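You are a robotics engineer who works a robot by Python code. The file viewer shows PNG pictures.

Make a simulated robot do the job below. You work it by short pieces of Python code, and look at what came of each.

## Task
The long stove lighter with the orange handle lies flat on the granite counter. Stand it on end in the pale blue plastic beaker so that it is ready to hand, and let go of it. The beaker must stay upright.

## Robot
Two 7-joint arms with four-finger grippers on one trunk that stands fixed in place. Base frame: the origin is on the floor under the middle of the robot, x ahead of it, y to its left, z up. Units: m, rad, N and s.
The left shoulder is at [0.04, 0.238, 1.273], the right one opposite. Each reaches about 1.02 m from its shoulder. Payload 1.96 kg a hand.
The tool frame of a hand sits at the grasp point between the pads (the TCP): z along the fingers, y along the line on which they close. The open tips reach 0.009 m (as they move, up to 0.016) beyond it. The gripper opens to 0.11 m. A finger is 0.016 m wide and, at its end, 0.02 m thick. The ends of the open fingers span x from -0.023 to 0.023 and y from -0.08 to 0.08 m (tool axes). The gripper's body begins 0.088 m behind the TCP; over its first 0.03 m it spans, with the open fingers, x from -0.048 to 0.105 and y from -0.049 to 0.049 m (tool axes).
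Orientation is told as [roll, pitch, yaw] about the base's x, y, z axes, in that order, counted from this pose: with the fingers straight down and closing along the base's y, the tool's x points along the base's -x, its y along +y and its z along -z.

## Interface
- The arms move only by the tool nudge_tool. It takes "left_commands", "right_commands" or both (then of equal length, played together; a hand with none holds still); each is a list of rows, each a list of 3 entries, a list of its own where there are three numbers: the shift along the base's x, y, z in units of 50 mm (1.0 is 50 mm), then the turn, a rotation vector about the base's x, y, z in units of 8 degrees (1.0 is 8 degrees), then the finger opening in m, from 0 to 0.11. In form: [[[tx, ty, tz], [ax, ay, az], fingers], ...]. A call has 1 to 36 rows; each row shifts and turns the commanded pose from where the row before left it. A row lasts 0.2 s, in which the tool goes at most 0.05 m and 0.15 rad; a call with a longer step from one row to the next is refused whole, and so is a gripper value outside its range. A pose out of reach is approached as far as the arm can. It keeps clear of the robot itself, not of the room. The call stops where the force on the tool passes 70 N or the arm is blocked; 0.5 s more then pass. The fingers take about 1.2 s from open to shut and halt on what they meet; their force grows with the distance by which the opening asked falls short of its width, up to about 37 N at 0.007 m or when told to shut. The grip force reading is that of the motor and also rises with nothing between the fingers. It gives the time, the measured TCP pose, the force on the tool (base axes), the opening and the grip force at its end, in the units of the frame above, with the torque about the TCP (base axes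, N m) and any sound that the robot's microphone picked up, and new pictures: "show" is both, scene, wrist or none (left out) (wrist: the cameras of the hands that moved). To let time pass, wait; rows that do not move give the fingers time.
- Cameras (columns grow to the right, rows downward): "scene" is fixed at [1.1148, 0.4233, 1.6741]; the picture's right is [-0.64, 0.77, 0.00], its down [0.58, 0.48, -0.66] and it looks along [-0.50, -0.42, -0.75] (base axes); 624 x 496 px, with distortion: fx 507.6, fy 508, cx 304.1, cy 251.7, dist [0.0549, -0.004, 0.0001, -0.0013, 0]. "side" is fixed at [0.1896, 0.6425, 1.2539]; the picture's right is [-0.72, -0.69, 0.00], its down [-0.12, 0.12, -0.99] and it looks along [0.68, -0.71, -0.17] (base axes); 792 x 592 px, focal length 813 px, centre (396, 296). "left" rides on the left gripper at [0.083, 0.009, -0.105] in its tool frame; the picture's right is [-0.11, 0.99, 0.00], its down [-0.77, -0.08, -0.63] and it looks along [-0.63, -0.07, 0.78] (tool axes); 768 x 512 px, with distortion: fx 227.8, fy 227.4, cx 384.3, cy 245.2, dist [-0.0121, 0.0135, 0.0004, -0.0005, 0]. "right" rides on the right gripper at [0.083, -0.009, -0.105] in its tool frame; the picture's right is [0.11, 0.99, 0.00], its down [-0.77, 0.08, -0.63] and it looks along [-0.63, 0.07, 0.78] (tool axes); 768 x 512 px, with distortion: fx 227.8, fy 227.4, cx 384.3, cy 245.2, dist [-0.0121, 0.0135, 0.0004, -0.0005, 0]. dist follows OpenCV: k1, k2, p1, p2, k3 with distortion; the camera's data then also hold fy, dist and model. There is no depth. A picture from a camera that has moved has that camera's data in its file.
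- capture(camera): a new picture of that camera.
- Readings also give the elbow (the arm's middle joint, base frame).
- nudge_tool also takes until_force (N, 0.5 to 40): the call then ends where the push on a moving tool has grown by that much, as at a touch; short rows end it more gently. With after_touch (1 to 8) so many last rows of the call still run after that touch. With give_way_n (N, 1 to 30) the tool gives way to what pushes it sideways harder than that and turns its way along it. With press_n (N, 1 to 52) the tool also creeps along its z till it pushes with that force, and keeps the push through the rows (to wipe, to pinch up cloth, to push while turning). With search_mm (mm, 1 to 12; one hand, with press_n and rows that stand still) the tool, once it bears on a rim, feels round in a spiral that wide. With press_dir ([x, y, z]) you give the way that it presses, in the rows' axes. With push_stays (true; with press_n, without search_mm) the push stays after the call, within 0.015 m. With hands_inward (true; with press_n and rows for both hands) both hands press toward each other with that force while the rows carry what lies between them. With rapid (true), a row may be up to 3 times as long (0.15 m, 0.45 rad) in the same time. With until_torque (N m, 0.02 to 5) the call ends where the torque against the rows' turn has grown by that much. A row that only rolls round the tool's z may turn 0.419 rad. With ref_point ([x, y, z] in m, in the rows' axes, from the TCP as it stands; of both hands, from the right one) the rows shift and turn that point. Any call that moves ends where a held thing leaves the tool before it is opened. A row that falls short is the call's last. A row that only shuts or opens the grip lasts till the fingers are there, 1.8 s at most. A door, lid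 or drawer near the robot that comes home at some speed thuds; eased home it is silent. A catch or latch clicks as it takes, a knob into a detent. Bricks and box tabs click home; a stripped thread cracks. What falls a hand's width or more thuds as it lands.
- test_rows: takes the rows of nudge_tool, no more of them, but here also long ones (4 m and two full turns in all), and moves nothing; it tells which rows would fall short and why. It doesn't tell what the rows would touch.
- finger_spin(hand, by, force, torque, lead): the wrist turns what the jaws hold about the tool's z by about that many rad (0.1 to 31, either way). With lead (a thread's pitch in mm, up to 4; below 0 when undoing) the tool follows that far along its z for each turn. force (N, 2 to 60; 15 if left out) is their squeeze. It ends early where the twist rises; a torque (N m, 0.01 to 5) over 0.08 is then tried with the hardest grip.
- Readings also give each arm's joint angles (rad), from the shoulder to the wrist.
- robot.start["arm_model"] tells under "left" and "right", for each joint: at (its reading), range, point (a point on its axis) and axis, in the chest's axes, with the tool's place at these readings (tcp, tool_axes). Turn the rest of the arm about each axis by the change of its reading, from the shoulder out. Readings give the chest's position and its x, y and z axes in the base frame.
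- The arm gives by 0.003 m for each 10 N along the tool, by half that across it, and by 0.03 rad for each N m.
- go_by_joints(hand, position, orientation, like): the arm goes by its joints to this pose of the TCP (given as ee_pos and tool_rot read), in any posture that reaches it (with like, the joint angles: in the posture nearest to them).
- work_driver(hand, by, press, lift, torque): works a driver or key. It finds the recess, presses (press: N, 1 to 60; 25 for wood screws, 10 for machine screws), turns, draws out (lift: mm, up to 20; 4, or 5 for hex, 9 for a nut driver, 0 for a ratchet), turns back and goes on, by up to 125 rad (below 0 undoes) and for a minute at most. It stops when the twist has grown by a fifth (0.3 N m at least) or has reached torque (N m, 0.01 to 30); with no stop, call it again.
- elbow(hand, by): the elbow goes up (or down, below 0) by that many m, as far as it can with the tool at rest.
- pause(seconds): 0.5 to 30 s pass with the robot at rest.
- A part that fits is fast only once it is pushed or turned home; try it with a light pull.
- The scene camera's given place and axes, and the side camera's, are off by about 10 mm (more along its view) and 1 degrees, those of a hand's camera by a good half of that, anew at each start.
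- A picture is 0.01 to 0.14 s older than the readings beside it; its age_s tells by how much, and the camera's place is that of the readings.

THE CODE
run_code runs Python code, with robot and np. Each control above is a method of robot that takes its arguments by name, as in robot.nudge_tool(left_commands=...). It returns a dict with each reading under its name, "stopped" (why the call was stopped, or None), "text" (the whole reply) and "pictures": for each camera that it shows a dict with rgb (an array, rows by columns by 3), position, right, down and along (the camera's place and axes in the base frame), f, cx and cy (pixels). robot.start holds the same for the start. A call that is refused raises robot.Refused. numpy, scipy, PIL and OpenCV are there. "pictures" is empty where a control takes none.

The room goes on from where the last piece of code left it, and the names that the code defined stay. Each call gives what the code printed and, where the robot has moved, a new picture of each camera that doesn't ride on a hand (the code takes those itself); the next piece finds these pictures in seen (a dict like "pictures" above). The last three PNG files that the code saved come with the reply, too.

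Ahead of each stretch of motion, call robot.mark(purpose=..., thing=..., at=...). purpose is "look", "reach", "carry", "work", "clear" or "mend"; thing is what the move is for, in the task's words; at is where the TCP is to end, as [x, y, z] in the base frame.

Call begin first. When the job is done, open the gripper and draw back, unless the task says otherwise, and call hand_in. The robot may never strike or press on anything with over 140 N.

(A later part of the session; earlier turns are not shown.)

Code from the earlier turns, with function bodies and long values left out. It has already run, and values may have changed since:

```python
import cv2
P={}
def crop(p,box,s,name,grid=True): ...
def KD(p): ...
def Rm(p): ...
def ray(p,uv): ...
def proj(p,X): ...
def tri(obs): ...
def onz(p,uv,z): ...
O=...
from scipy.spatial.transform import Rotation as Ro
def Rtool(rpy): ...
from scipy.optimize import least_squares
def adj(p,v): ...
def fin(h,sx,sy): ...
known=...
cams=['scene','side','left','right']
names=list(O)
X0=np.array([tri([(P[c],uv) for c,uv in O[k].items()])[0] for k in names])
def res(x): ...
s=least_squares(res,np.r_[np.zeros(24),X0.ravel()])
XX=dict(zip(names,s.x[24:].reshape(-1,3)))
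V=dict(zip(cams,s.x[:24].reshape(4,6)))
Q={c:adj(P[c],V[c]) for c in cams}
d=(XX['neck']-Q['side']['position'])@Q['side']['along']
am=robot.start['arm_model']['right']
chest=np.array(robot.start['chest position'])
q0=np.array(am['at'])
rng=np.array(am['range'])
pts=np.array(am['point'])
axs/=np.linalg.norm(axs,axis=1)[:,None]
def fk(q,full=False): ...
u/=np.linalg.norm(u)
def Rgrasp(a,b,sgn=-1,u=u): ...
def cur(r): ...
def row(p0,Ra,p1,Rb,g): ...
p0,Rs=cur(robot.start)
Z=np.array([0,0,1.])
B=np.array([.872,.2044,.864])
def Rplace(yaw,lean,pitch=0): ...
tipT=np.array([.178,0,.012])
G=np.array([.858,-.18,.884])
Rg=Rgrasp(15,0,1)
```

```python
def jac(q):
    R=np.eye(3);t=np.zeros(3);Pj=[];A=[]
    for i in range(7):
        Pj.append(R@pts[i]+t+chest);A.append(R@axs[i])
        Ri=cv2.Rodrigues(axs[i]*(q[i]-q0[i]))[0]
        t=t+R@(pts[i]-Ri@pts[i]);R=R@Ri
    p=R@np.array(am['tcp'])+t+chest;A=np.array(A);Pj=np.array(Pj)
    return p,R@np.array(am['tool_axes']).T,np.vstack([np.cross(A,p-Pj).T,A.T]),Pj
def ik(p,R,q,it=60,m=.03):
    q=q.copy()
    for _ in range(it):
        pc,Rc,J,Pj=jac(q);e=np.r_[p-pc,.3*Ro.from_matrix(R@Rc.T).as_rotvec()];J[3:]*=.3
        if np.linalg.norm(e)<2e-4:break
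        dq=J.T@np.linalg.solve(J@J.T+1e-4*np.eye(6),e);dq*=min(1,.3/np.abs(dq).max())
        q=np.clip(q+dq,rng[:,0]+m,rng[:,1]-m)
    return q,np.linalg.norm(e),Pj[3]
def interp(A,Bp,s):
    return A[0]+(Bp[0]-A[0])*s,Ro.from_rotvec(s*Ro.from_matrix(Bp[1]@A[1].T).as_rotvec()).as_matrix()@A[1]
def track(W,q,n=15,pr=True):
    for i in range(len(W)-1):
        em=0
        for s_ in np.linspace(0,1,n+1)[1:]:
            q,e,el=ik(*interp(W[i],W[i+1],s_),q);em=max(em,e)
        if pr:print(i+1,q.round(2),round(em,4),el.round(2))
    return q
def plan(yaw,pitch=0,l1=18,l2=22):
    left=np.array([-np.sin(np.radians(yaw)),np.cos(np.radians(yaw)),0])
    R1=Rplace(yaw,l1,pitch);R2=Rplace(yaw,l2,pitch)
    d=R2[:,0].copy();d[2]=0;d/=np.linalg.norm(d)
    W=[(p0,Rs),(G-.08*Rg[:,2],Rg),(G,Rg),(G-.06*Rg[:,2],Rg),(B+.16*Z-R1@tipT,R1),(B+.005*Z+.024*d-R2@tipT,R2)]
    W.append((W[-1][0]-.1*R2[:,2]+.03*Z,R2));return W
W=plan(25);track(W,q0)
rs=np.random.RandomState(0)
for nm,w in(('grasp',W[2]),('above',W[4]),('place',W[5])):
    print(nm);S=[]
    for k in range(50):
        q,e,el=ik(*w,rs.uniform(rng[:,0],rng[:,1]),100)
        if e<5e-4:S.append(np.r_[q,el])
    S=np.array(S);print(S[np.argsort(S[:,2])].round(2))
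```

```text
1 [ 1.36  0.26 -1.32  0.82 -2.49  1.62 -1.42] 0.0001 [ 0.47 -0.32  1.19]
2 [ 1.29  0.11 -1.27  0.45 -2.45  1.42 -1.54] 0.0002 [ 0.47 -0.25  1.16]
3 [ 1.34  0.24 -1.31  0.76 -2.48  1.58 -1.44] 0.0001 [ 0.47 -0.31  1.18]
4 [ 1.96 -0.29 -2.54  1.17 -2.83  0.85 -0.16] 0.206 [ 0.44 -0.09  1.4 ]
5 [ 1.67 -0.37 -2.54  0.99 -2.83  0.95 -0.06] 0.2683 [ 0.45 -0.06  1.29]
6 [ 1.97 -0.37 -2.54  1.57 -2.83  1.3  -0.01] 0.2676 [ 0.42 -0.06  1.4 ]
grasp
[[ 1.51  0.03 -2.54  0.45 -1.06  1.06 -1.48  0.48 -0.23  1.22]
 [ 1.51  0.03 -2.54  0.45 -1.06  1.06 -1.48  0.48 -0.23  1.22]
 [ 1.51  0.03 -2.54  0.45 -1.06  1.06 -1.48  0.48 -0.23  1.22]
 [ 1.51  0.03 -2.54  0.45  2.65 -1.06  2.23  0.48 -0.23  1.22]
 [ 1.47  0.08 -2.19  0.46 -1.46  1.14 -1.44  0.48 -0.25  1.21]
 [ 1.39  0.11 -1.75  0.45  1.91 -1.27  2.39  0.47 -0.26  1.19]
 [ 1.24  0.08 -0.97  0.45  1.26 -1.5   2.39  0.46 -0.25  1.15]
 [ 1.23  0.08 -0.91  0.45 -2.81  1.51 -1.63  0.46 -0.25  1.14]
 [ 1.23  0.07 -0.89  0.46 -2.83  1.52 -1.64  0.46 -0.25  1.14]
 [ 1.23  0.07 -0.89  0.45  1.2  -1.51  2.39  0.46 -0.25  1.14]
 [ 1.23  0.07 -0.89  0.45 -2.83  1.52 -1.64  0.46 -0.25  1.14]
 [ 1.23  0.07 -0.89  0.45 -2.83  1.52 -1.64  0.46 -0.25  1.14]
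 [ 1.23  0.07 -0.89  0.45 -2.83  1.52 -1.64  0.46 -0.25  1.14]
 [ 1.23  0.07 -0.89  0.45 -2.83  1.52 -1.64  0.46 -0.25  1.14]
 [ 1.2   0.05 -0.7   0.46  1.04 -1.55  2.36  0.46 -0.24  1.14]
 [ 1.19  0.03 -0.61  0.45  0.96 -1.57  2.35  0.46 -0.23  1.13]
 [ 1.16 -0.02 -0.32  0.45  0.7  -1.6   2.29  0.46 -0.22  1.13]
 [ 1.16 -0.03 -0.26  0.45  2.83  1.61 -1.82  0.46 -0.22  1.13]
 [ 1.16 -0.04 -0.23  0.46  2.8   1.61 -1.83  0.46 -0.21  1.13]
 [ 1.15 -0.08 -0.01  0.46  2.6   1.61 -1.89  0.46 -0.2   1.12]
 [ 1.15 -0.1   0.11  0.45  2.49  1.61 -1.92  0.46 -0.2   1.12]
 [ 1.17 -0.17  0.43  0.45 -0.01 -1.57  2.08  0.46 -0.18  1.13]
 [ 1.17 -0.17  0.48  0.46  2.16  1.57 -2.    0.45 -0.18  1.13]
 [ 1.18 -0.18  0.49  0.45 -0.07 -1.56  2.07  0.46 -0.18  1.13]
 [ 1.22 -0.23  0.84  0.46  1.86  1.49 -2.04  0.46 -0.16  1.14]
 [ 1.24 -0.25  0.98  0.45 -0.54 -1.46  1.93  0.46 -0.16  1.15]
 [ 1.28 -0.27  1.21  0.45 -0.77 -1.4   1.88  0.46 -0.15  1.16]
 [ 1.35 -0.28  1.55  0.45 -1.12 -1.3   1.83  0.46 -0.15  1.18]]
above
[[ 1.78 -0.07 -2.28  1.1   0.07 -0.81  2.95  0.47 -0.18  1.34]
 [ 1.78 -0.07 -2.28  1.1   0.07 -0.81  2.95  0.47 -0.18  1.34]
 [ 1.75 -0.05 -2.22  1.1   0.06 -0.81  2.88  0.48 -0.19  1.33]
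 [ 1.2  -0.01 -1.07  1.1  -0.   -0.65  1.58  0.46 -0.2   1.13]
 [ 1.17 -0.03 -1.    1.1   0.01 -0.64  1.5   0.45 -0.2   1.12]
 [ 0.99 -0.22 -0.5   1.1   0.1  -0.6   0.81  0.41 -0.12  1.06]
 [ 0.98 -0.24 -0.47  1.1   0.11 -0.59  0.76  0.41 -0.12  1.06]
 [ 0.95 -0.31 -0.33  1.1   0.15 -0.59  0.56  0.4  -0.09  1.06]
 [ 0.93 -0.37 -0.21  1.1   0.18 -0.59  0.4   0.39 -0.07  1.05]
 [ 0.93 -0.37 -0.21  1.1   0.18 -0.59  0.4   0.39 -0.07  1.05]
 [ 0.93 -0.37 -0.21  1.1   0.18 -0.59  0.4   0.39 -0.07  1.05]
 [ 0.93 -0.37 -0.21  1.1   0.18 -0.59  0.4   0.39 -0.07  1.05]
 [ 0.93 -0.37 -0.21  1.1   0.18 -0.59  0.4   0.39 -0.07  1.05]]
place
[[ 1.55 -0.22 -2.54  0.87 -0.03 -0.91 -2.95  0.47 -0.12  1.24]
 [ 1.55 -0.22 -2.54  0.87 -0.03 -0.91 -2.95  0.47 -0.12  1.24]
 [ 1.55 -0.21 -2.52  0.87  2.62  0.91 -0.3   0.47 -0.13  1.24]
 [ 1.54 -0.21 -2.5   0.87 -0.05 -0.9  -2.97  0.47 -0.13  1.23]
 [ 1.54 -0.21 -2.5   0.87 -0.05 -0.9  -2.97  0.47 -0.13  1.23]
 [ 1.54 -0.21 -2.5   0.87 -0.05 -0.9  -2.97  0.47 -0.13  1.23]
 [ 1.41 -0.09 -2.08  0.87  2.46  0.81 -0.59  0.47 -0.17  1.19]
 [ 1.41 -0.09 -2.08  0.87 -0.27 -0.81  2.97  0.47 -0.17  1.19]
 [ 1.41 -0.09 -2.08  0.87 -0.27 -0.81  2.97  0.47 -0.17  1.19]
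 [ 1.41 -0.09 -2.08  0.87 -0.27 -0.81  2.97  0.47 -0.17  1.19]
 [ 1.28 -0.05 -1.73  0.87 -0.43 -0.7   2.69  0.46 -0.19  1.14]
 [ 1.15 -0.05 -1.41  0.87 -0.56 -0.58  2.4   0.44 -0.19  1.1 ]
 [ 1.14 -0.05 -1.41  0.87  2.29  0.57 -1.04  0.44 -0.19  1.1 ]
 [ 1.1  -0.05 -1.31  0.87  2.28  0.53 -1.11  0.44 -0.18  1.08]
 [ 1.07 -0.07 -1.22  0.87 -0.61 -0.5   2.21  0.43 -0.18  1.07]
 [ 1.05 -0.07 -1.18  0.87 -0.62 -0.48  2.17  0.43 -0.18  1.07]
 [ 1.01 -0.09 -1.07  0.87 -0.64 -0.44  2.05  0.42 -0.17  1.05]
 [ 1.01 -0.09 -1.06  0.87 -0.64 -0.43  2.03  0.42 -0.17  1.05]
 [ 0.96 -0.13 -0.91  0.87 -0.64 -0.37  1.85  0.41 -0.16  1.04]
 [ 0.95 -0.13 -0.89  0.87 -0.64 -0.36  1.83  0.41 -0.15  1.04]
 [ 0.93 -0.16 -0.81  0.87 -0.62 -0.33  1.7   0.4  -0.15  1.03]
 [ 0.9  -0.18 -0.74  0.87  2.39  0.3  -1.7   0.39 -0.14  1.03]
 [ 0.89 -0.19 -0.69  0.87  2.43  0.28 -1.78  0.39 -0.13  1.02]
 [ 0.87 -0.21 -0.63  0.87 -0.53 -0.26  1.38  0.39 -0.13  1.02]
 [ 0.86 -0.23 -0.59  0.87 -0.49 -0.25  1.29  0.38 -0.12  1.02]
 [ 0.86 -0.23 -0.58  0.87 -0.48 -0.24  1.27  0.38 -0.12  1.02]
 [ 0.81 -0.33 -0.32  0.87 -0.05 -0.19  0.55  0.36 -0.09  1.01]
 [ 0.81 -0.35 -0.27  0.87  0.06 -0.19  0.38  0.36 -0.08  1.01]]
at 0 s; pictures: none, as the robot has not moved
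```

```python
for yaw,pitch in((-20,0),(-15,0),(-10,0),(-5,0),(-10,8),(-5,10),(0,10),(0,15),(5,15),(10,20),(20,22)):
    W=plan(yaw,pitch)
    print(yaw,pitch,robot.test_rows(right_commands=[row(*W[i],*W[i+1],.05) for i in range(len(W)-1)])['text'])
    if yaw in(-10,0):track(W,q0)
Rg2=Rgrasp(15,0,-1)
qq,e,el=ik(G-.08*Rg2[:,2],Rg2,np.array([1.36,.26,-1.3,.82,1.4,-1.6,-.75]));print(qq,e)
for s_ in np.linspace(0,1,9):
    p_,R_=fk(q0+(qq-q0)*s_);print(p_,R_[:,2])
```

```text
-20 0 right hand would fall short: row 4, 5, 6 (row 4: joint 2, 5 at its end (1 is at the shoulder); short by 0.036 m and 0.122 rad; no clear posture reaches the last pose from here; it does with the tool turned by [0.087, 0.227, 0.105] rad about the base axes)
-15 0 right hand would fall short: row 4, 5, 6 (row 4: the arm would meet the robot's body; short by 0.016 m and 0.07 rad; no clear posture reaches the last pose from here; it does with the tool turned by [0.07, 0.227, 0.105] rad about the base axes)
-10 0 right hand would fall short: row 4, 5, 6 (row 4: the arm would meet the robot's body; short by 0.004 m and 0.017 rad; another posture of the arm reaches the last pose)
1 [ 1.36  0.26 -1.32  0.82 -2.49  1.62 -1.42] 0.0001 [ 0.47 -0.32  1.19]
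2 [ 1.29  0.11 -1.27  0.45 -2.45  1.42 -1.54] 0.0002 [ 0.47 -0.25  1.16]
3 [ 1.34  0.24 -1.31  0.76 -2.48  1.58 -1.44] 0.0001 [ 0.47 -0.31  1.18]
4 [ 1.84 -0.37 -2.5   0.95 -2.83  1.4  -1.04] 0.041 [ 0.44 -0.06  1.36]
5 [ 1.47 -0.37 -2.54  0.63 -2.83  1.37 -0.9 ] 0.1407 [ 0.44 -0.06  1.21]
6 [ 1.74 -0.37 -2.54  1.16 -2.83  1.73 -0.83] 0.1494 [ 0.44 -0.06  1.32]
-5 0 right hand would fall short: row 5, 6 (row 5: the arm would meet the robot's body; short by 0.153 m and 0.07 rad; another posture of the arm reaches the last pose)
-10 8 right hand would fall short: row 5, 6 (row 5: joint 2, 5 at its end (1 is at the shoulder); short by 0.059 m and 0.035 rad; another posture of the arm reaches the last pose)
1 [ 1.36  0.26 -1.32  0.82 -2.49  1.62 -1.42] 0.0001 [ 0.47 -0.32  1.19]
2 [ 1.29  0.11 -1.27  0.45 -2.45  1.42 -1.54] 0.0002 [ 0.47 -0.25  1.16]
3 [ 1.34  0.24 -1.31  0.76 -2.48  1.58 -1.44] 0.0001 [ 0.47 -0.31  1.18]
4 [ 1.77 -0.34 -2.27  0.83 -2.83  1.31 -1.26] 0.0002 [ 0.44 -0.06  1.33]
5 [ 1.49 -0.37 -2.5   0.58 -2.83  1.23 -1.01] 0.0894 [ 0.44 -0.06  1.21]
6 [ 1.78 -0.37 -2.49  1.14 -2.83  1.58 -0.91] 0.0849 [ 0.44 -0.06  1.33]
-5 10 right hand would fall short: row 6 (row 6: the arm would meet the robot's body; short by 0.021 m and 0.0 rad; another posture of the arm reaches the last pose)
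0 10 right hand would fall short: row 6 (row 6: joint 2, 3, 5 at its end (1 is at the shoulder); short by 0.075 m and 0.017 rad; another posture of the arm reaches the last pose)
1 [ 1.36  0.26 -1.32  0.82 -2.49  1.62 -1.42] 0.0001 [ 0.47 -0.32  1.19]
2 [ 1.29  0.11 -1.27  0.45 -2.45  1.42 -1.54] 0.0002 [ 0.47 -0.25  1.16]
3 [ 1.34  0.24 -1.31  0.76 -2.48  1.58 -1.44] 0.0001 [ 0.47 -0.31  1.18]
4 [ 1.8  -0.26 -2.26  0.9  -2.83  1.09 -1.18] 0.0002 [ 0.45 -0.1   1.35]
5 [ 1.56 -0.37 -2.54  0.72 -2.83  1.03 -0.84] 0.0257 [ 0.44 -0.06  1.24]
6 [ 1.87 -0.37 -2.54  1.29 -2.83  1.35 -0.69] 0.0322 [ 0.43 -0.06  1.37]
0 15 every row is in reach
1 [ 1.36  0.26 -1.32  0.82 -2.49  1.62 -1.42] 0.0001 [ 0.47 -0.32  1.19]
2 [ 1.29  0.11 -1.27  0.45 -2.45  1.42 -1.54] 0.0002 [ 0.47 -0.25  1.16]
3 [ 1.34  0.24 -1.31  0.76 -2.48  1.58 -1.44] 0.0001 [ 0.47 -0.31  1.18]
4 [ 1.7  -0.24 -2.02  0.78 -2.83  1.06 -1.45] 0.0002 [ 0.46 -0.11  1.32]
5 [ 1.52 -0.35 -2.37  0.65 -2.83  0.96 -1.03] 0.0002 [ 0.44 -0.06  1.23]
6 [ 1.86 -0.33 -2.47  1.26 -2.83  1.27 -0.82] 0.0002 [ 0.44 -0.07  1.36]
5 15 every row is in reach
10 20 every row is in reach
20 22 right hand would fall short: row 6 (row 6: joint 3, 5 at its end (1 is at the shoulder); short by 0.039 m and 0.0 rad; another posture of the arm reaches the last pose)
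[ 1.326   0.2517 -1.2198  0.8239  1.5602 -1.6768 -0.4521] 0.00015318105640300638
[ 0.4282 -0.1234  1.2104] [-0.0012  0.0018 -1.    ]
[ 0.431  -0.0239  1.2334] [-0.2384  0.4031 -0.8836]
[0.4649 0.0659 1.3039] [-0.3354  0.7831 -0.5236]
[0.5622 0.1112 1.3897] [-0.1445  0.9877 -0.0601]
[0.7128 0.0913 1.4291] [0.2964 0.9249 0.238 ]
[0.8607 0.0172 1.3775] [0.748  0.6405 0.1738]
[ 0.9404 -0.0739  1.2437] [ 0.9306  0.2959 -0.2155]
[ 0.9241 -0.1438  1.0845] [ 0.7278  0.056  -0.6835]
[ 0.8373 -0.1783  0.9614] [ 0.2579 -0.0205 -0.966 ]
at 0 s; pictures: scene, side
```

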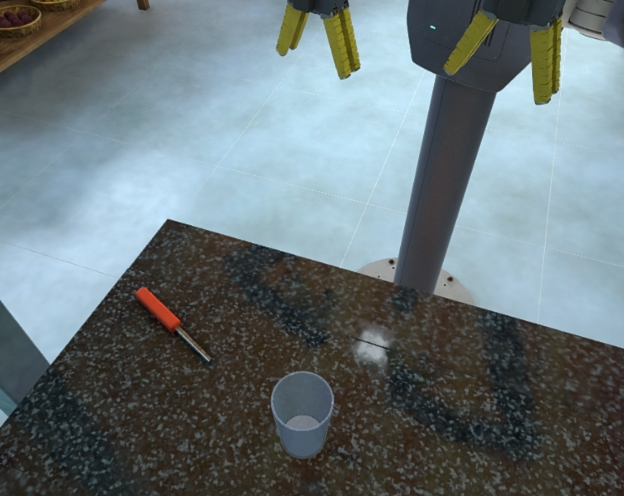

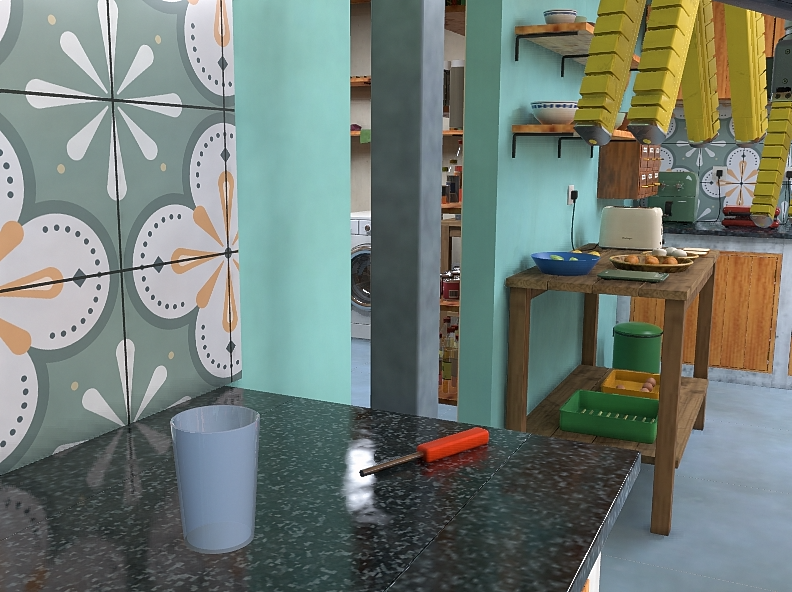

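```python
from scipy.optimize import minimize
def Rlean(yaw,th,phi):
    # th: lean from upright; phi: 0 = top leans to hand's right, 90 = away from the hand
    y=np.radians(yaw);f=np.array([np.cos(y),np.sin(y),0]);left=np.cross(Z,f)
    d=-left*np.cos(np.radians(phi))+f*np.sin(np.radians(phi))
    return Ro.from_rotvec(np.cross(Z,d)*np.radians(th)).as_matrix()@Rplace(yaw,0),d
def place(yaw,th,phi):
    R,d=Rlean(yaw,th,phi);tip=B+.006*Z+d*(.029-.123*np.tan(np.radians(th)))
    return tip-R@tipT,R
def margin(w,qi=np.array([1.5,-.3,-2.3,.65,-2.75,.9,-1.])):
    def eq(x):
        pc,Rc,_,_=jac(x[:7]);return np.r_[w[0]-pc,.3*Ro.from_matrix(w[1]@Rc.T).as_rotvec()]
    sc=np.array([1,2,1,.5,1,1,1])
    s=minimize(lambda x:-x[7],np.r_[qi,0],constraints=[dict(type='eq',fun=eq),dict(type='ineq',fun=lambda x:np.r_[sc*(x[:7]-rng[:,0]-np.array([0,0,0,.2,0,0,0]))-x[7],sc*(rng[:,1]-x[:7])-x[7]])],method='SLSQP',options=dict(maxiter=40))
    return s.x,np.abs(eq(s.x)).max()
for th,phi in((24,0),(24,20),(24,45),(24,70),(24,90),(20,70),(20,90),(16,90)):
    for yaw in(-5,5,12,20,27):
        x,e=margin(place(yaw,th,phi))
        print(th,phi,yaw,x.round(2) if e<1e-3 else 'no')
```

```text
24 0 -5 [ 1.51 -0.46 -2.67  0.71 -2.98  1.28 -0.75 -0.12]
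24 0 5 [ 1.59 -0.43 -2.77  0.84 -3.07  1.16 -0.5  -0.21]
24 0 12 [ 1.61 -0.42 -2.87  0.88 -3.16  1.07 -0.3  -0.3 ]
24 0 20 [ 1.63 -0.42 -3.    0.89 -3.3   0.99 -0.03 -0.44]
24 0 27 [ 1.62 -0.44 -3.15  0.86 -3.44  0.95  0.22 -0.58]
24 20 -5 [ 1.54 -0.42 -2.54  0.69 -2.89  1.13 -0.87 -0.03]
24 20 5 [ 1.61 -0.38 -2.66  0.81 -2.96  0.96 -0.61 -0.1 ]
24 20 12 [ 1.64 -0.37 -2.76  0.84 -3.06  0.84 -0.39 -0.2 ]
24 20 20 [ 1.65 -0.4  -2.94  0.84 -3.23  0.73 -0.04 -0.37]
24 20 27 [ 1.64 -0.44 -3.15  0.79 -3.44  0.69  0.35 -0.58]
24 45 -5 [ 1.47 -0.39 -2.22  0.52 -2.84  0.98 -1.28  0.02]
24 45 5 [ 1.56 -0.35 -2.44  0.66 -2.76  0.77 -1.03  0.11]
24 45 12 [ 1.59 -0.33 -2.52  0.7  -2.82  0.61 -0.85  0.04]
24 45 20 [ 1.62 -0.34 -2.7   0.7  -3.    0.43 -0.45 -0.14]
24 45 27 [ 1.21 -0.16 -1.21  0.65 -2.95  0.4  -2.15 -0.09]
24 70 -5 no
24 70 5 [ 1.39 -0.4  -1.79  0.33 -2.86  0.72 -1.8   0.  ]
24 70 12 [ 1.47 -0.35 -2.13  0.46 -2.59  0.58 -1.64  0.11]
24 70 20 [ 1.53 -0.34 -2.38  0.5  -2.43  0.35 -1.47  0.13]
24 70 27 [ 1.53 -0.32 -2.44  0.48 -2.35  0.16 -1.45  0.12]
24 90 -5 no
24 90 5 no
24 90 12 no
24 90 20 [ 1.44 -0.37 -2.01  0.35 -2.41  0.44 -2.08  0.06]
24 90 27 [ 1.5  -0.36 -2.33  0.4  -2.03  0.24 -2.05  0.08]
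20 70 -5 no
20 70 5 [ 1.43 -0.39 -2.04  0.41 -2.83  0.75 -1.6   0.03]
20 70 12 [ 1.49 -0.34 -2.22  0.52 -2.74  0.61 -1.44  0.12]
20 70 20 [ 1.55 -0.33 -2.43  0.56 -2.73  0.41 -1.18  0.14]
20 70 27 [ 1.43 -0.23 -1.92  0.55 -2.81  0.32 -1.65  0.05]
20 90 -5 no
20 90 5 no
20 90 12 [ 1.38 -0.4  -1.82  0.32 -2.87  0.61 -1.89 -0.  ]
20 90 20 [ 1.47 -0.34 -2.16  0.47 -2.66  0.45 -1.67  0.12]
20 90 27 [ 1.52 -0.33 -2.37  0.5  -2.64  0.26 -1.42  0.13]
16 90 -5 no
16 90 5 no
16 90 12 [ 1.45 -0.39 -2.18  0.43 -2.84  0.63 -1.55  0.02]
16 90 20 [ 1.54 -0.37 -2.48  0.54 -2.8   0.46 -1.2   0.06]
16 90 27 [ 1.5  -0.29 -2.23  0.57 -3.02  0.36 -1.25 -0.16]
at 0 s; pictures: none, as the robot has not moved
```

```python
for yaw,th,phi in((18,21,85),(20,21,90),(16,21,80),(18,23,80),(15,22,70)):
    w=place(yaw,th,phi);R=w[1]
    W=[(p0,Rs),(G-.08*Rg[:,2],Rg),(G,Rg),(G-.05*Rg[:,2],Rg),(B+.16*Z-R@tipT,R),w,(w[0]-.08*R[:,2]+.04*Z,R)]
    print(yaw,th,phi,w[0],robot.test_rows(right_commands=[row(*W[i],*W[i+1],.05) for i in range(len(W)-1)])['text'])
    track(W,q0)
```

```text
18 21 85 [0.9058 0.2111 1.0405] every row is in reach
1 [ 1.36  0.26 -1.32  0.82 -2.49  1.62 -1.42] 0.0001 [ 0.47 -0.32  1.19]
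2 [ 1.29  0.11 -1.27  0.45 -2.45  1.42 -1.54] 0.0002 [ 0.47 -0.25  1.16]
3 [ 1.33  0.22 -1.31  0.72 -2.48  1.56 -1.45] 0.0001 [ 0.47 -0.3   1.18]
4 [ 1.57 -0.34 -1.54  0.39 -2.57  0.64 -2.4 ] 0.0001 [ 0.44 -0.06  1.27]
5 [ 1.39 -0.32 -1.77  0.45 -2.83  0.54 -1.93] 0.0002 [ 0.44 -0.07  1.19]
6 [ 1.79 -0.17 -2.26  1.15 -2.83  0.82 -1.36] 0.0002 [ 0.46 -0.14  1.35]
20 21 90 [0.9043 0.2162 1.0405] every row is in reach
1 [ 1.36  0.26 -1.32  0.82 -2.49  1.62 -1.42] 0.0001 [ 0.47 -0.32  1.19]
2 [ 1.29  0.11 -1.27  0.45 -2.45  1.42 -1.54] 0.0002 [ 0.47 -0.25  1.16]
3 [ 1.33  0.22 -1.31  0.72 -2.48  1.56 -1.45] 0.0001 [ 0.47 -0.3   1.18]
4 [ 1.57 -0.35 -1.53  0.38 -2.52  0.61 -2.48] 0.0001 [ 0.44 -0.05  1.27]
5 [ 1.38 -0.32 -1.72  0.44 -2.83  0.51 -2.02] 0.0002 [ 0.44 -0.07  1.19]
6 [ 1.8  -0.18 -2.28  1.15 -2.83  0.77 -1.36] 0.0005 [ 0.46 -0.14  1.35]
16 21 80 [0.9066 0.2059 1.0404] every row is in reach
1 [ 1.36  0.26 -1.32  0.82 -2.49  1.62 -1.42] 0.0001 [ 0.47 -0.32  1.19]
2 [ 1.29  0.11 -1.27  0.45 -2.45  1.42 -1.54] 0.0002 [ 0.47 -0.25  1.16]
3 [ 1.33  0.22 -1.31  0.72 -2.48  1.56 -1.45] 0.0001 [ 0.47 -0.3   1.18]
4 [ 1.57 -0.33 -1.55  0.43 -2.63  0.68 -2.3 ] 0.0001 [ 0.45 -0.06  1.27]
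5 [ 1.41 -0.32 -1.84  0.46 -2.83  0.56 -1.83] 0.0002 [ 0.44 -0.07  1.2 ]
6 [ 1.79 -0.18 -2.27  1.15 -2.83  0.85 -1.32] 0.0002 [ 0.46 -0.13  1.35]
18 23 80 [0.9074 0.2073 1.0385] every row is in reach
1 [ 1.36  0.26 -1.32  0.82 -2.49  1.62 -1.42] 0.0001 [ 0.47 -0.32  1.19]
2 [ 1.29  0.11 -1.27  0.45 -2.45  1.42 -1.54] 0.0002 [ 0.47 -0.25  1.16]
3 [ 1.33  0.22 -1.31  0.72 -2.48  1.56 -1.45] 0.0001 [ 0.47 -0.3   1.18]
4 [ 1.57 -0.37 -1.45  0.2  -2.41  0.58 -2.59] 0.0448 [ 0.44 -0.05  1.28]
5 [ 1.37 -0.31 -1.62  0.43 -2.83  0.54 -2.06] 0.0232 [ 0.44 -0.07  1.19]
6 [ 1.72 -0.11 -2.09  1.14 -2.83  0.85 -1.55] 0.0002 [ 0.47 -0.16  1.32]
15 22 70 [0.907  0.1972 1.0393] every row is in reach
1 [ 1.36  0.26 -1.32  0.82 -2.49  1.62 -1.42] 0.0001 [ 0.47 -0.32  1.19]
2 [ 1.29  0.11 -1.27  0.45 -2.45  1.42 -1.54] 0.0002 [ 0.47 -0.25  1.16]
3 [ 1.33  0.22 -1.31  0.72 -2.48  1.56 -1.45] 0.0001 [ 0.47 -0.3   1.18]
4 [ 1.57 -0.29 -1.55  0.49 -2.66  0.7  -2.21] 0.0001 [ 0.45 -0.08  1.27]
5 [ 1.43 -0.29 -1.9   0.52 -2.83  0.58 -1.69] 0.0002 [ 0.45 -0.08  1.2 ]
6 [ 1.82 -0.18 -2.31  1.17 -2.83  0.84 -1.19] 0.0002 [ 0.46 -0.13  1.36]
at 0 s; pictures: scene, side
```

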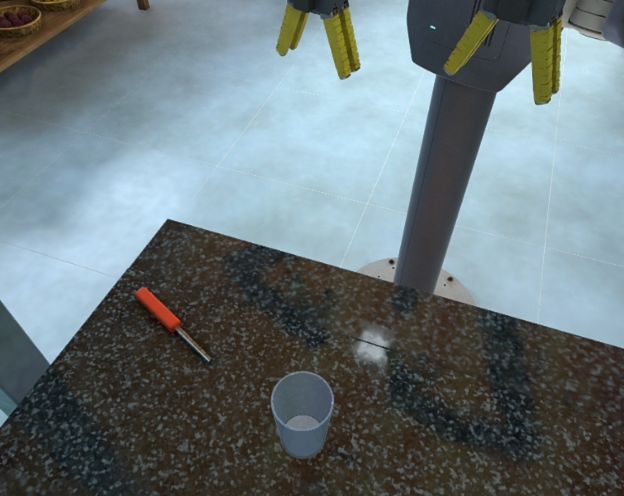

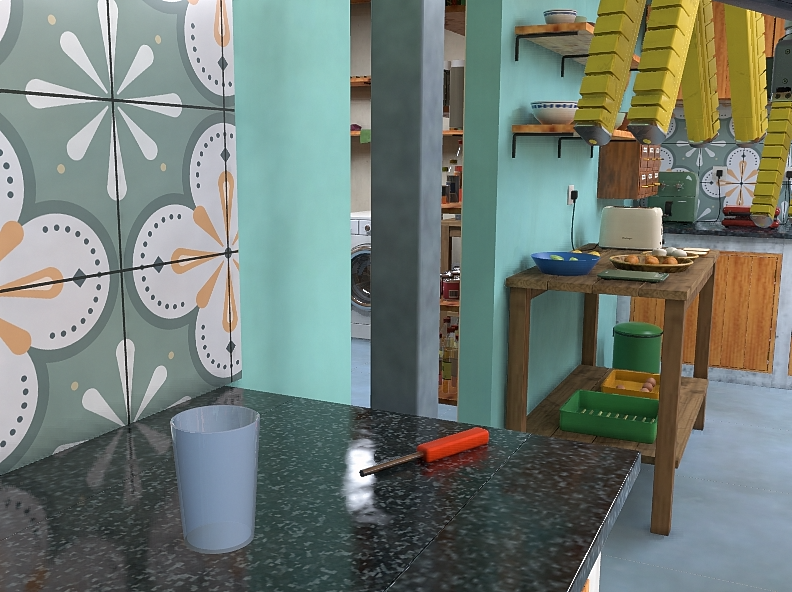

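```python
def bez(C,s):
    C=[np.array(c,float) for c in C]
    while len(C)>1:C=[a+(b-a)*s for a,b in zip(C,C[1:])]
    return C[0]
ease=lambda s:.5-.5*np.cos(np.pi*s)
def mkrows(poses,gs):
    rows=[row(*poses[i],*poses[i+1],gs[i] if hasattr(gs,'__len__') else gs) for i in range(len(poses)-1)]
    print('max step',max(np.linalg.norm(r[0]) for r in rows)*.05,max(np.linalg.norm(r[1]) for r in rows)*np.radians(8))
    return rows
def show(r):
    for k in('stopped','time','right_ee_pos','right_tool_rot','right_wrist_force','right_wrist_torque','right_gripper_width','right_finger_force','right_joint angles','right_elbow'):print(k,r.get(k))
Rg=Rgrasp(14.5,0,1)
pre=G-.055*Rg[:,2]
C=[p0,p0+[.2,-.03,0],pre-.12*Rg[:,2],pre]
N=20
poses=[(bez(C,ease(s_)),interp((p0,Rs),(pre,Rg),ease(s_))[1]) for s_ in np.linspace(0,1,N+1)]
rows=mkrows(poses,[.11]*6+[.055]*14)
t=robot.test_rows(right_commands=rows)['text'];print(t)
if 'every row' in t:
    robot.mark(purpose='reach',thing='long stove lighter with the orange handle',at=list(map(float,G)))
    r=robot.nudge_tool(right_commands=rows,show='wrist');show(r)
    cmd=(pre,Rg);H1=r['pictures']['right'];r1=r
    crop(H1,(200,100,570,400),3,'a.png')
```

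```text
max step 0.044164576774287256 0.13281293175457337
every row is in reach
stopped None
time 4.4
right_ee_pos [0.8448, -0.1793, 0.9375]
right_tool_rot [0.254, -0.001, -1.653]
right_wrist_force [-1.2, 1.4, 0.7]
right_wrist_torque [-0.02, -0.01, 0.01]
right_gripper_width 0.0558
right_finger_force 2.6
right_joint angles [1.36, 0.223, -1.381, 0.721, -2.41, 1.546, -1.435]
right_elbow [0.4702, -0.3046, 1.1875]
at 4 s; pictures: scene, side, a.png
```

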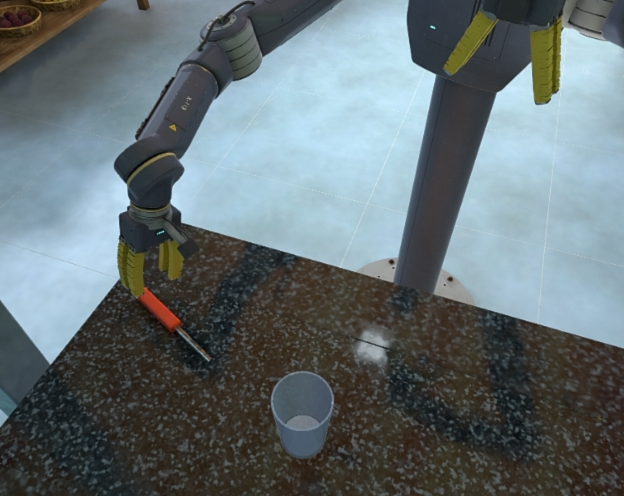

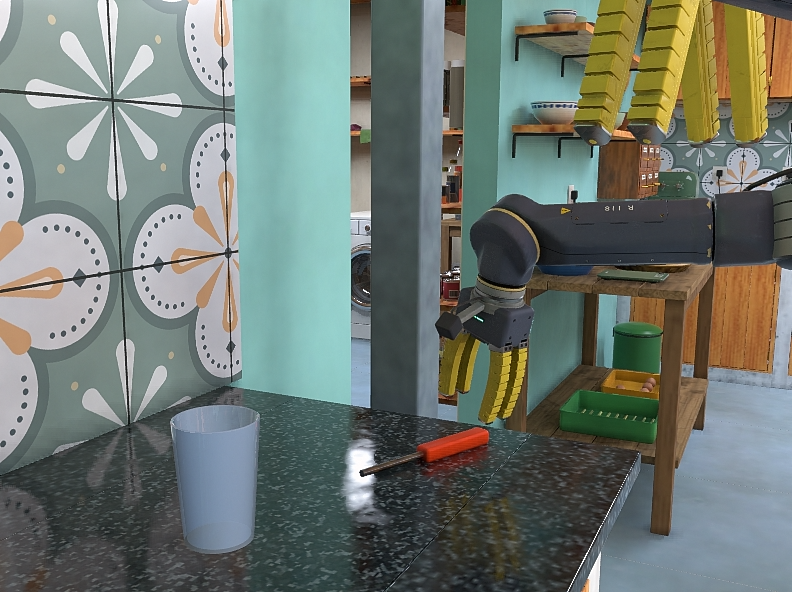

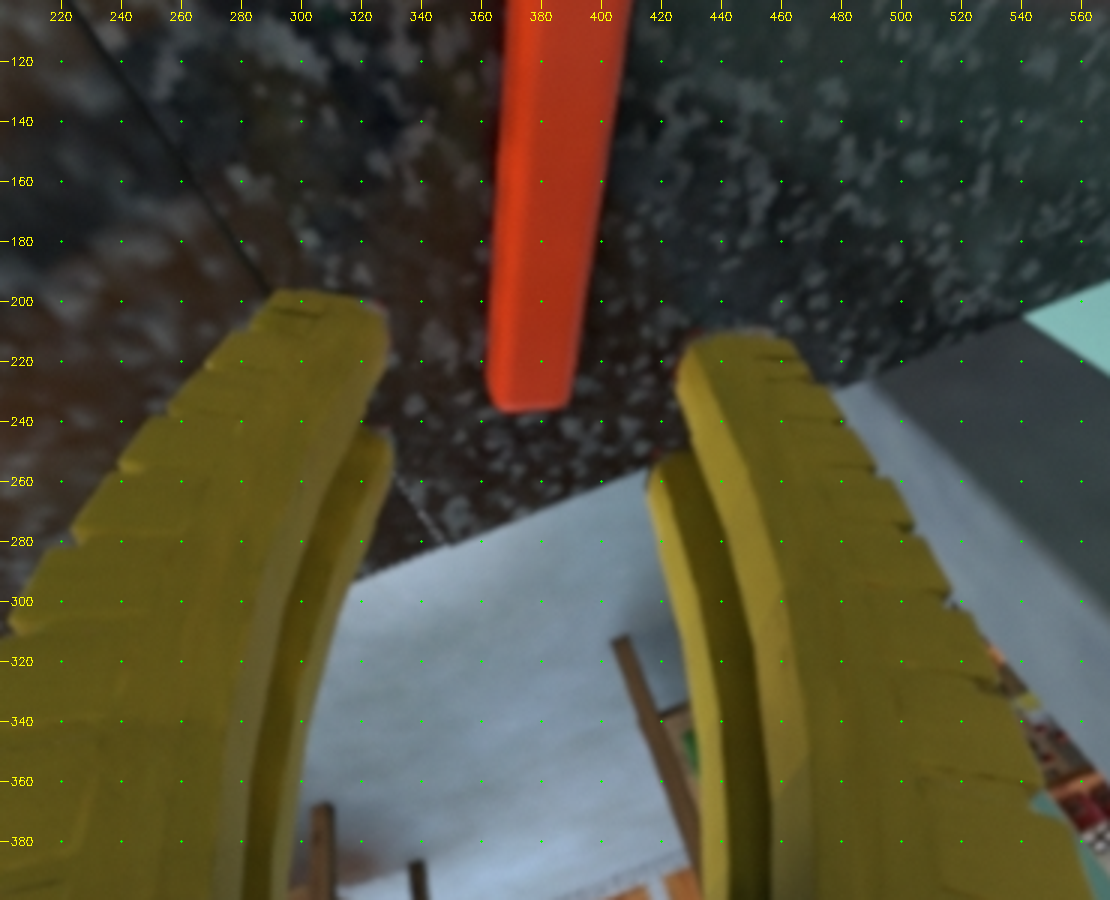

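```python
S1=dict(seen)
crop(S1['side'],(410,320,540,470),7,'a.png')
crop(S1['scene'],(105,225,205,340),8,'b.png')
crop(H1,(260,0,520,290),4,'c.png')
print({k:v for k,v in H1.items() if k!='rgb'})
```

```text
{'position': array([ 0.8157, -0.0931,  1.0376]), 'right': array([0.9683, 0.0264, 0.2486]), 'down': array([-0.1418, -0.7612,  0.6328]), 'along': array([ 0.206 , -0.6479, -0.7334]), 'f': 227.8, 'cx': 384.3, 'cy': 245.2, 'fy': 227.4, 'dist': array([-0.0121,  0.0135,  0.0004, -0.0005,  0.    ]), 'model': 'radial', 'age_s': 0.034}
at 4 s; pictures: a.png, b.png, c.png
```

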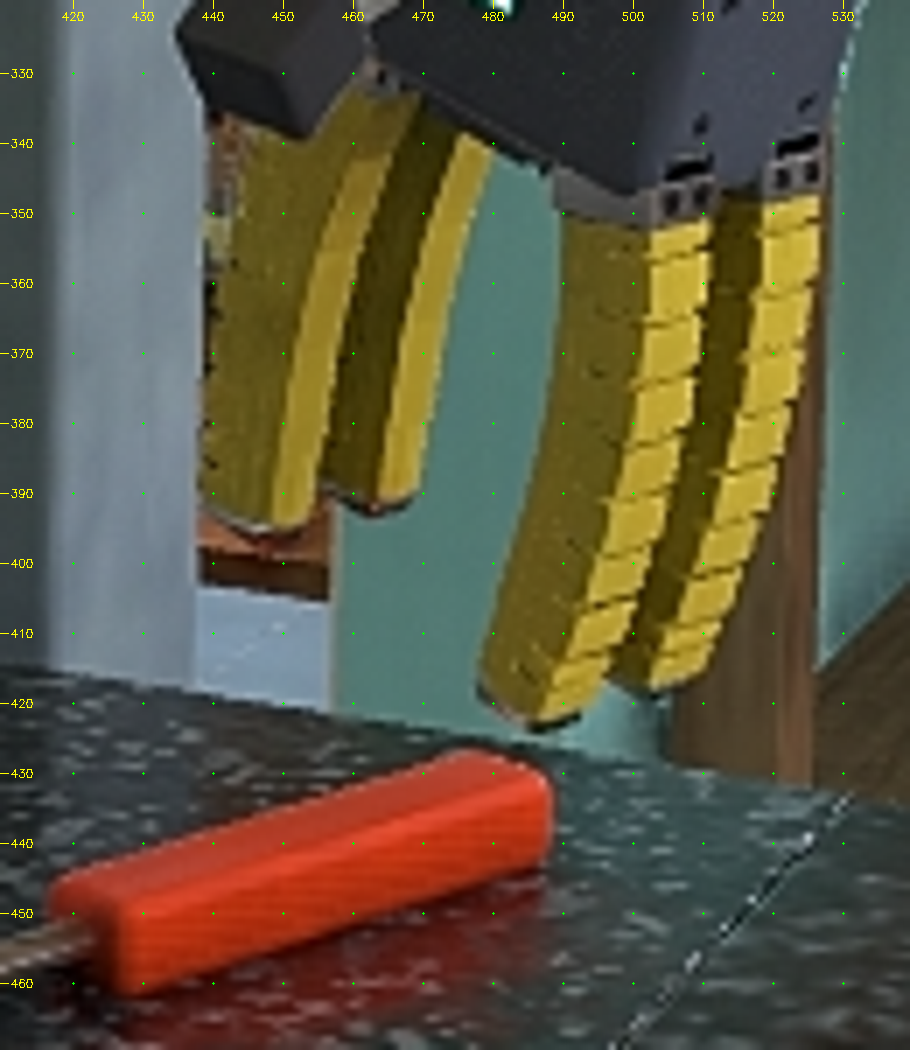

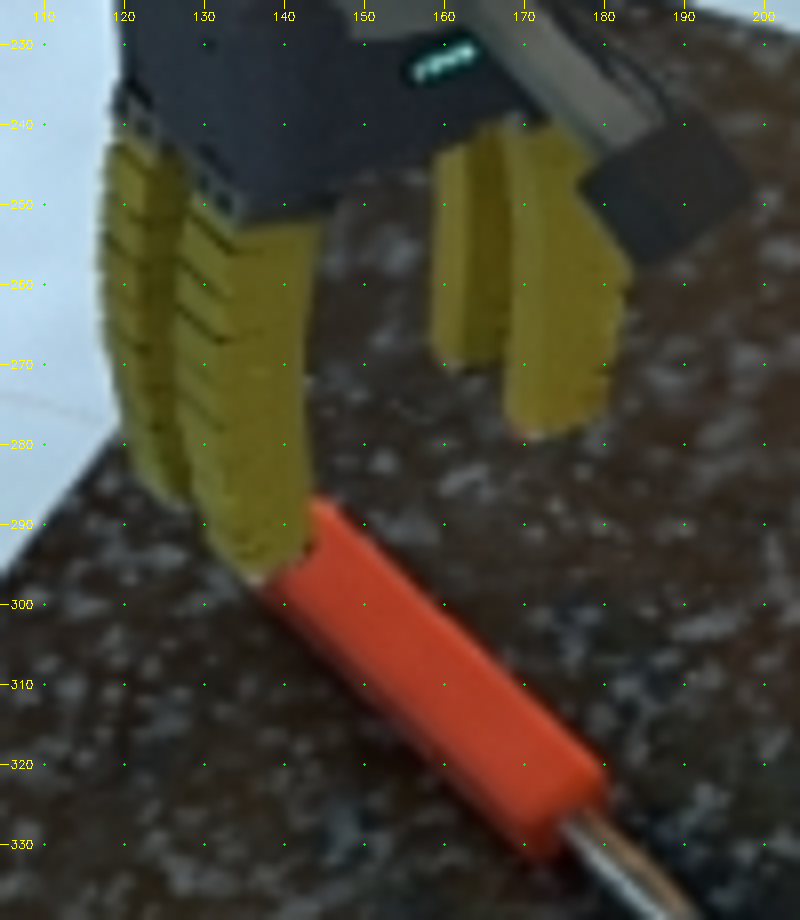

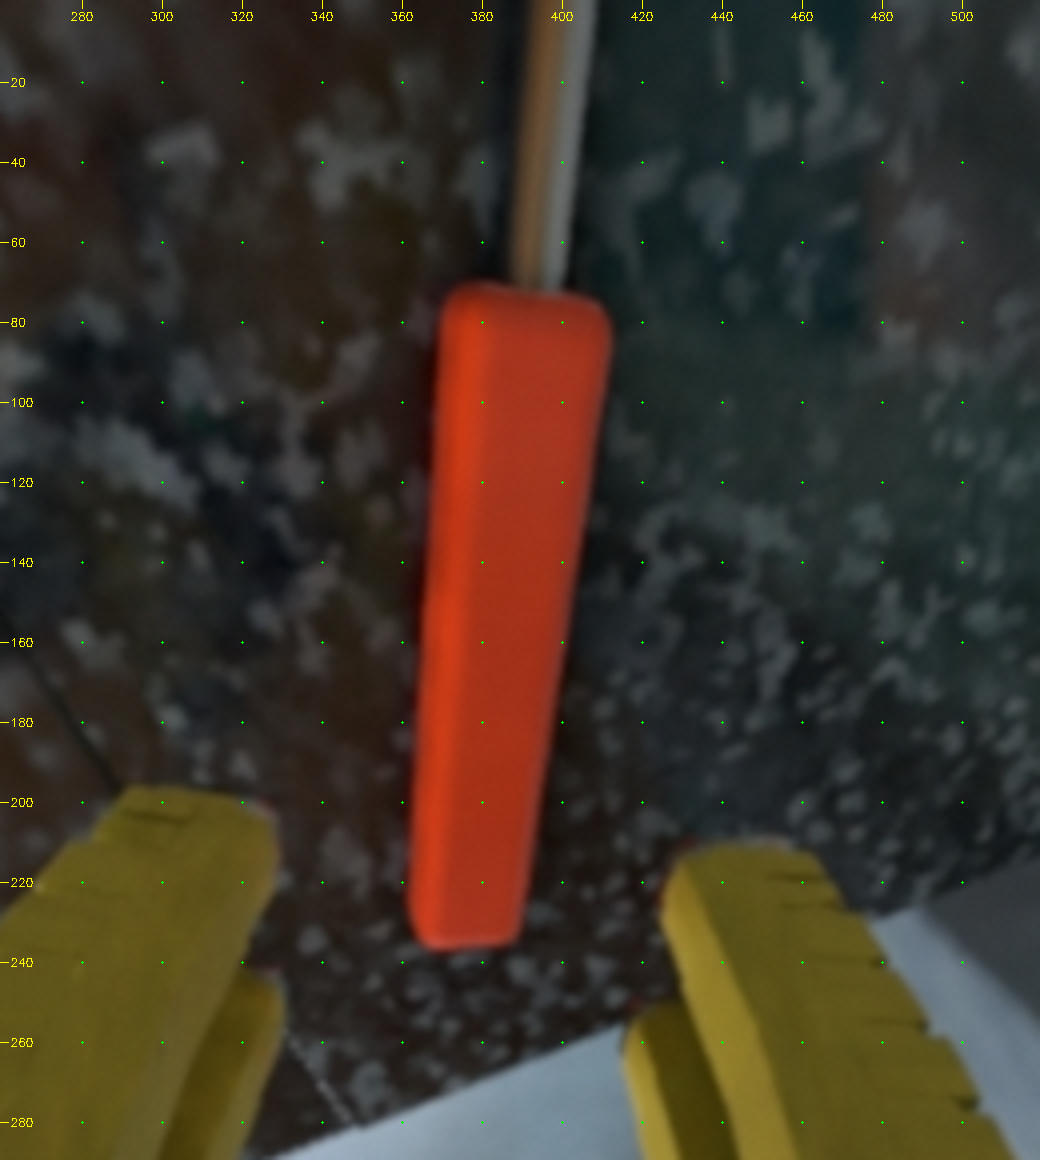

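```python
def adjh(p,v,R): return adj(p,np.r_[R@v[:3],R@v[3:]])
p1,R1=cur(r1)
PP=dict(P);PP['h1']=H1
O['neck']['h1']=(393,74.5);O['butt']['h1']=(375.5,232)
ft=[('h1',(.015,-.028),(328.5,209)),('h1',(.015,.028),(426,220)),('h1',(-.015,-.028),(330,248)),('h1',(-.015,.028),(416,257)),
('side',(.015,.028),(451.5,394.5)),('side',(-.015,.028),(466.5,391.5)),('side',(.022,-.028),(478,418)),('scene',(.015,-.028),(169,277)),('scene',(-.015,-.028),(160.5,269))]
def camsQ(x):
    V=x[:24].reshape(4,6)
    return dict(scene=adj(P['scene'],V[0]),side=adj(P['side'],V[1]),left=adj(P['left'],V[2]),right=adjh(P['right'],V[3],Rs),h1=adjh(H1,V[3],R1))
def res(x):
    V=x[:24].reshape(4,6);X=x[25:].reshape(-1,3);Q=camsQ(x);r=[]
    for i in range(4):
        s=1 if i<2 else .55
        r+=list(V[i,:3]/(.007*s))+list(V[i,3:]/(.011*s))
    for k,Xk in zip(names,X):
        for c,uv in O[k].items(): r+=list((proj(Q[c],Xk)[0]-uv)/(.7 if c in('left','right') else 1.5 if c=='h1' else 1.))
    for c,Xk,uv in known: r+=list((proj(Q[c],Xk)[0]-uv)/2.5)
    for c,xy,uv in ft: r+=list((proj(Q[c],p1+R1@np.r_[xy,x[24]])[0]-uv)/(2 if c=='h1' else 1))
    r.append((X[4,2]-X[5,2])/.002); r.append((X[0,2]-X[2,2])/.001);r.append((X[1,2]-X[2,2])/.001);r.append((X[1,2]-X[4,2]-.0095)/.001)
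    return np.array(r)
s=least_squares(res,np.r_[np.zeros(24),.01,X0.ravel()],loss='soft_l1')
print(s.cost,s.x[24]);print(s.x[:24].reshape(4,6));XX=dict(zip(names,s.x[25:].reshape(-1,3)));print(XX);Q=camsQ(s.x);Vh=s.x[18:24]
print(res(s.x).round(1))
for k in('tip','neck','butt'):print(k,R1.T@(XX[k]-p1))
def onplane(p,uv,X,n):
    o,d=ray(p,uv);return o+d*((X-o)@n)/(d@n)
for uv in[(478,418),(482,421.5),(486,424),(488,421),(484,397),(487.5,378),(449,394.5),(445,396),(439,393),(450,380),(453,360)]:
    print(uv,R1.T@(onplane(Q['side'],uv,p1+.022*R1[:,0],R1[:,0])-p1))
for uv in[(327,203),(315,198),(293,196),(300,245),(430,214),(445,210),(463,213),(449,255)]:
    print(uv,R1.T@(onplane(Q['h1'],uv,p1+.022*R1[:,0],R1[:,0])-p1))
for uv in[(368,120),(407.5,124),(363,200),(394.5,203)]:print(onz(Q['h1'],uv,XX['neck'][2]))
```

```text
23.60465561711068 0.005912260499644055
[[-0.0019 -0.0074  0.002  -0.0089 -0.0036 -0.0026]
 [-0.0063  0.0038  0.0039 -0.0015  0.0048  0.0084]
 [-0.0021  0.001   0.0041 -0.0028  0.001  -0.0001]
 [ 0.0001  0.0063  0.0003  0.0011 -0.0023 -0.0033]]
{'tip': array([ 0.8782, -0.0013,  0.8739]), 'neck': array([ 0.8701, -0.1038,  0.8736]), 'butt': array([ 0.8597, -0.2215,  0.8736]), 'rim': array([0.8737, 0.2061, 0.9924]), 'base': array([0.8746, 0.2058, 0.8634]), 'corner': array([ 0.6858, -0.3442,  0.8618])}
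[-0.3 -1.1  0.3 -0.8 -0.3 -0.2 -0.9  0.5  0.6 -0.1  0.4  0.8 -0.6  0.3
  1.1 -0.5  0.2 -0.   0.   1.6  0.1  0.2 -0.4 -0.5 -0.1 -0.5 -0.7  0.1
 -1.2 -0.3  0.4 -1.  -0.2 -0.1  0.1  0.8 -1.  -0.1  0.  -0.8  0.3 -0.3
 -0.7  0.2  2.9 -1.6  1.6 -0.2  0.1 -0.5 -0.3 -0.4 -0.2  0.2  0.2  0.
  0.2 -0.   0.3 -0.   0.4  1.5  0.5 -0.4  0.2  0.7  0.4  4.8 -1.2  0.5
  0.5 -0.1  0.5 -0.1 -0.5  0.1 -0.6  0.   0.3 -0.3  1.   0.3  1.   0.2
 -0.4  0.2 -0.6  0.1  1.4 -0.  -0.3 -0.4 -0.2  0.2 -0.  -0.6  0.1  0.9
 -0.1 -0.  -0.3  0.9  0.2 -0.2 -1.5 -2.   0.5  0.8 -0.5  0.2  0.8  0.3
 -0.   0.7]
tip [0.1802 0.0021 0.0661]
neck [0.0774 0.0024 0.0666]
butt [-0.0407  0.0016  0.0665]
(478, 418) [ 0.022  -0.0312  0.0071]
(482, 421.5) [ 0.022  -0.0389  0.0081]
(486, 424) [ 0.022  -0.0461  0.0078]
(488, 421) [ 0.022  -0.0481  0.0023]
(484, 397) [ 0.022  -0.0329 -0.0249]
(487.5, 378) [ 0.022  -0.0314 -0.0518]
(449, 394.5) [0.022  0.0261 0.0021]
(445, 396) [0.022  0.0325 0.0077]
(439, 393) [0.022  0.0443 0.0092]
(450, 380) [ 0.022   0.0298 -0.0182]
(453, 360) [ 0.022   0.0321 -0.0471]
(327, 203) [ 0.022  -0.0273  0.0009]
(315, 198) [ 0.022  -0.0345  0.005 ]
(293, 196) [ 0.022  -0.046   0.0048]
(300, 245) [ 0.022  -0.0312 -0.0346]
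(430, 214) [ 0.022   0.0277 -0.0002]
(445, 210) [0.022  0.0373 0.0058]
(463, 213) [0.022  0.0474 0.0045]
(449, 255) [ 0.022   0.0309 -0.0329]
[ 0.854  -0.1284  0.8736]
[ 0.8819 -0.1315  0.8736]
[ 0.8488 -0.1875  0.8736]
[ 0.8762 -0.1935  0.8736]
at 4 s; pictures: none, as the robot has not moved
```

```python
u=XX['tip']-XX['butt'];u[2]=0;u/=np.linalg.norm(u);n=np.array([u[1],-u[0],0]);print(u)
for uv in[(240,197),(260,200),(490,223),(505,223)]:
    print(uv,Rs.T@(onplane(Q['right'],uv,p0+.022*Rs[:,0],Rs[:,0])-p0))
G2=p1+R1@np.array([-.004,.001,.062]);print(G2)
for a in(13.5,14,14.5,15,15.5):
    print(a,robot.test_rows(right_commands=[row(*cmd,G2,Rgrasp(a,0,1,u),.034)])['text'])
for d,a in((.04,4),(.045,3),(.05,3),(.055,2)):
    print(d,a,robot.test_rows(right_commands=[row(*cmd,G2,Rgrasp(15,0,1,u),.034),row(G2,Rgrasp(15,0,1,u),G2-d*n-.005*Z,Rgrasp(a,0,1,u),.034)])['text'])
crop(P['right'],(190,180,560,330),3,'a.png')
```

```text
[0.084  0.9965 0.    ]
(240, 197) [ 0.022  -0.0712  0.0015]
(260, 200) [ 0.022  -0.0608  0.0004]
(490, 223) [ 0.022   0.0606 -0.0005]
(505, 223) [0.022  0.0698 0.001 ]
[ 0.861  -0.1847  0.8777]
13.5 every row is in reach
14 every row is in reach
14.5 every row is in reach
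15 every row is in reach
15.5 every row is in reach
0.04 4 every row is in reach
0.045 3 every row is in reach
0.05 3 every row is in reach
0.055 2 every row is in reach
at 4 s; pictures: scene, side, a.png
```

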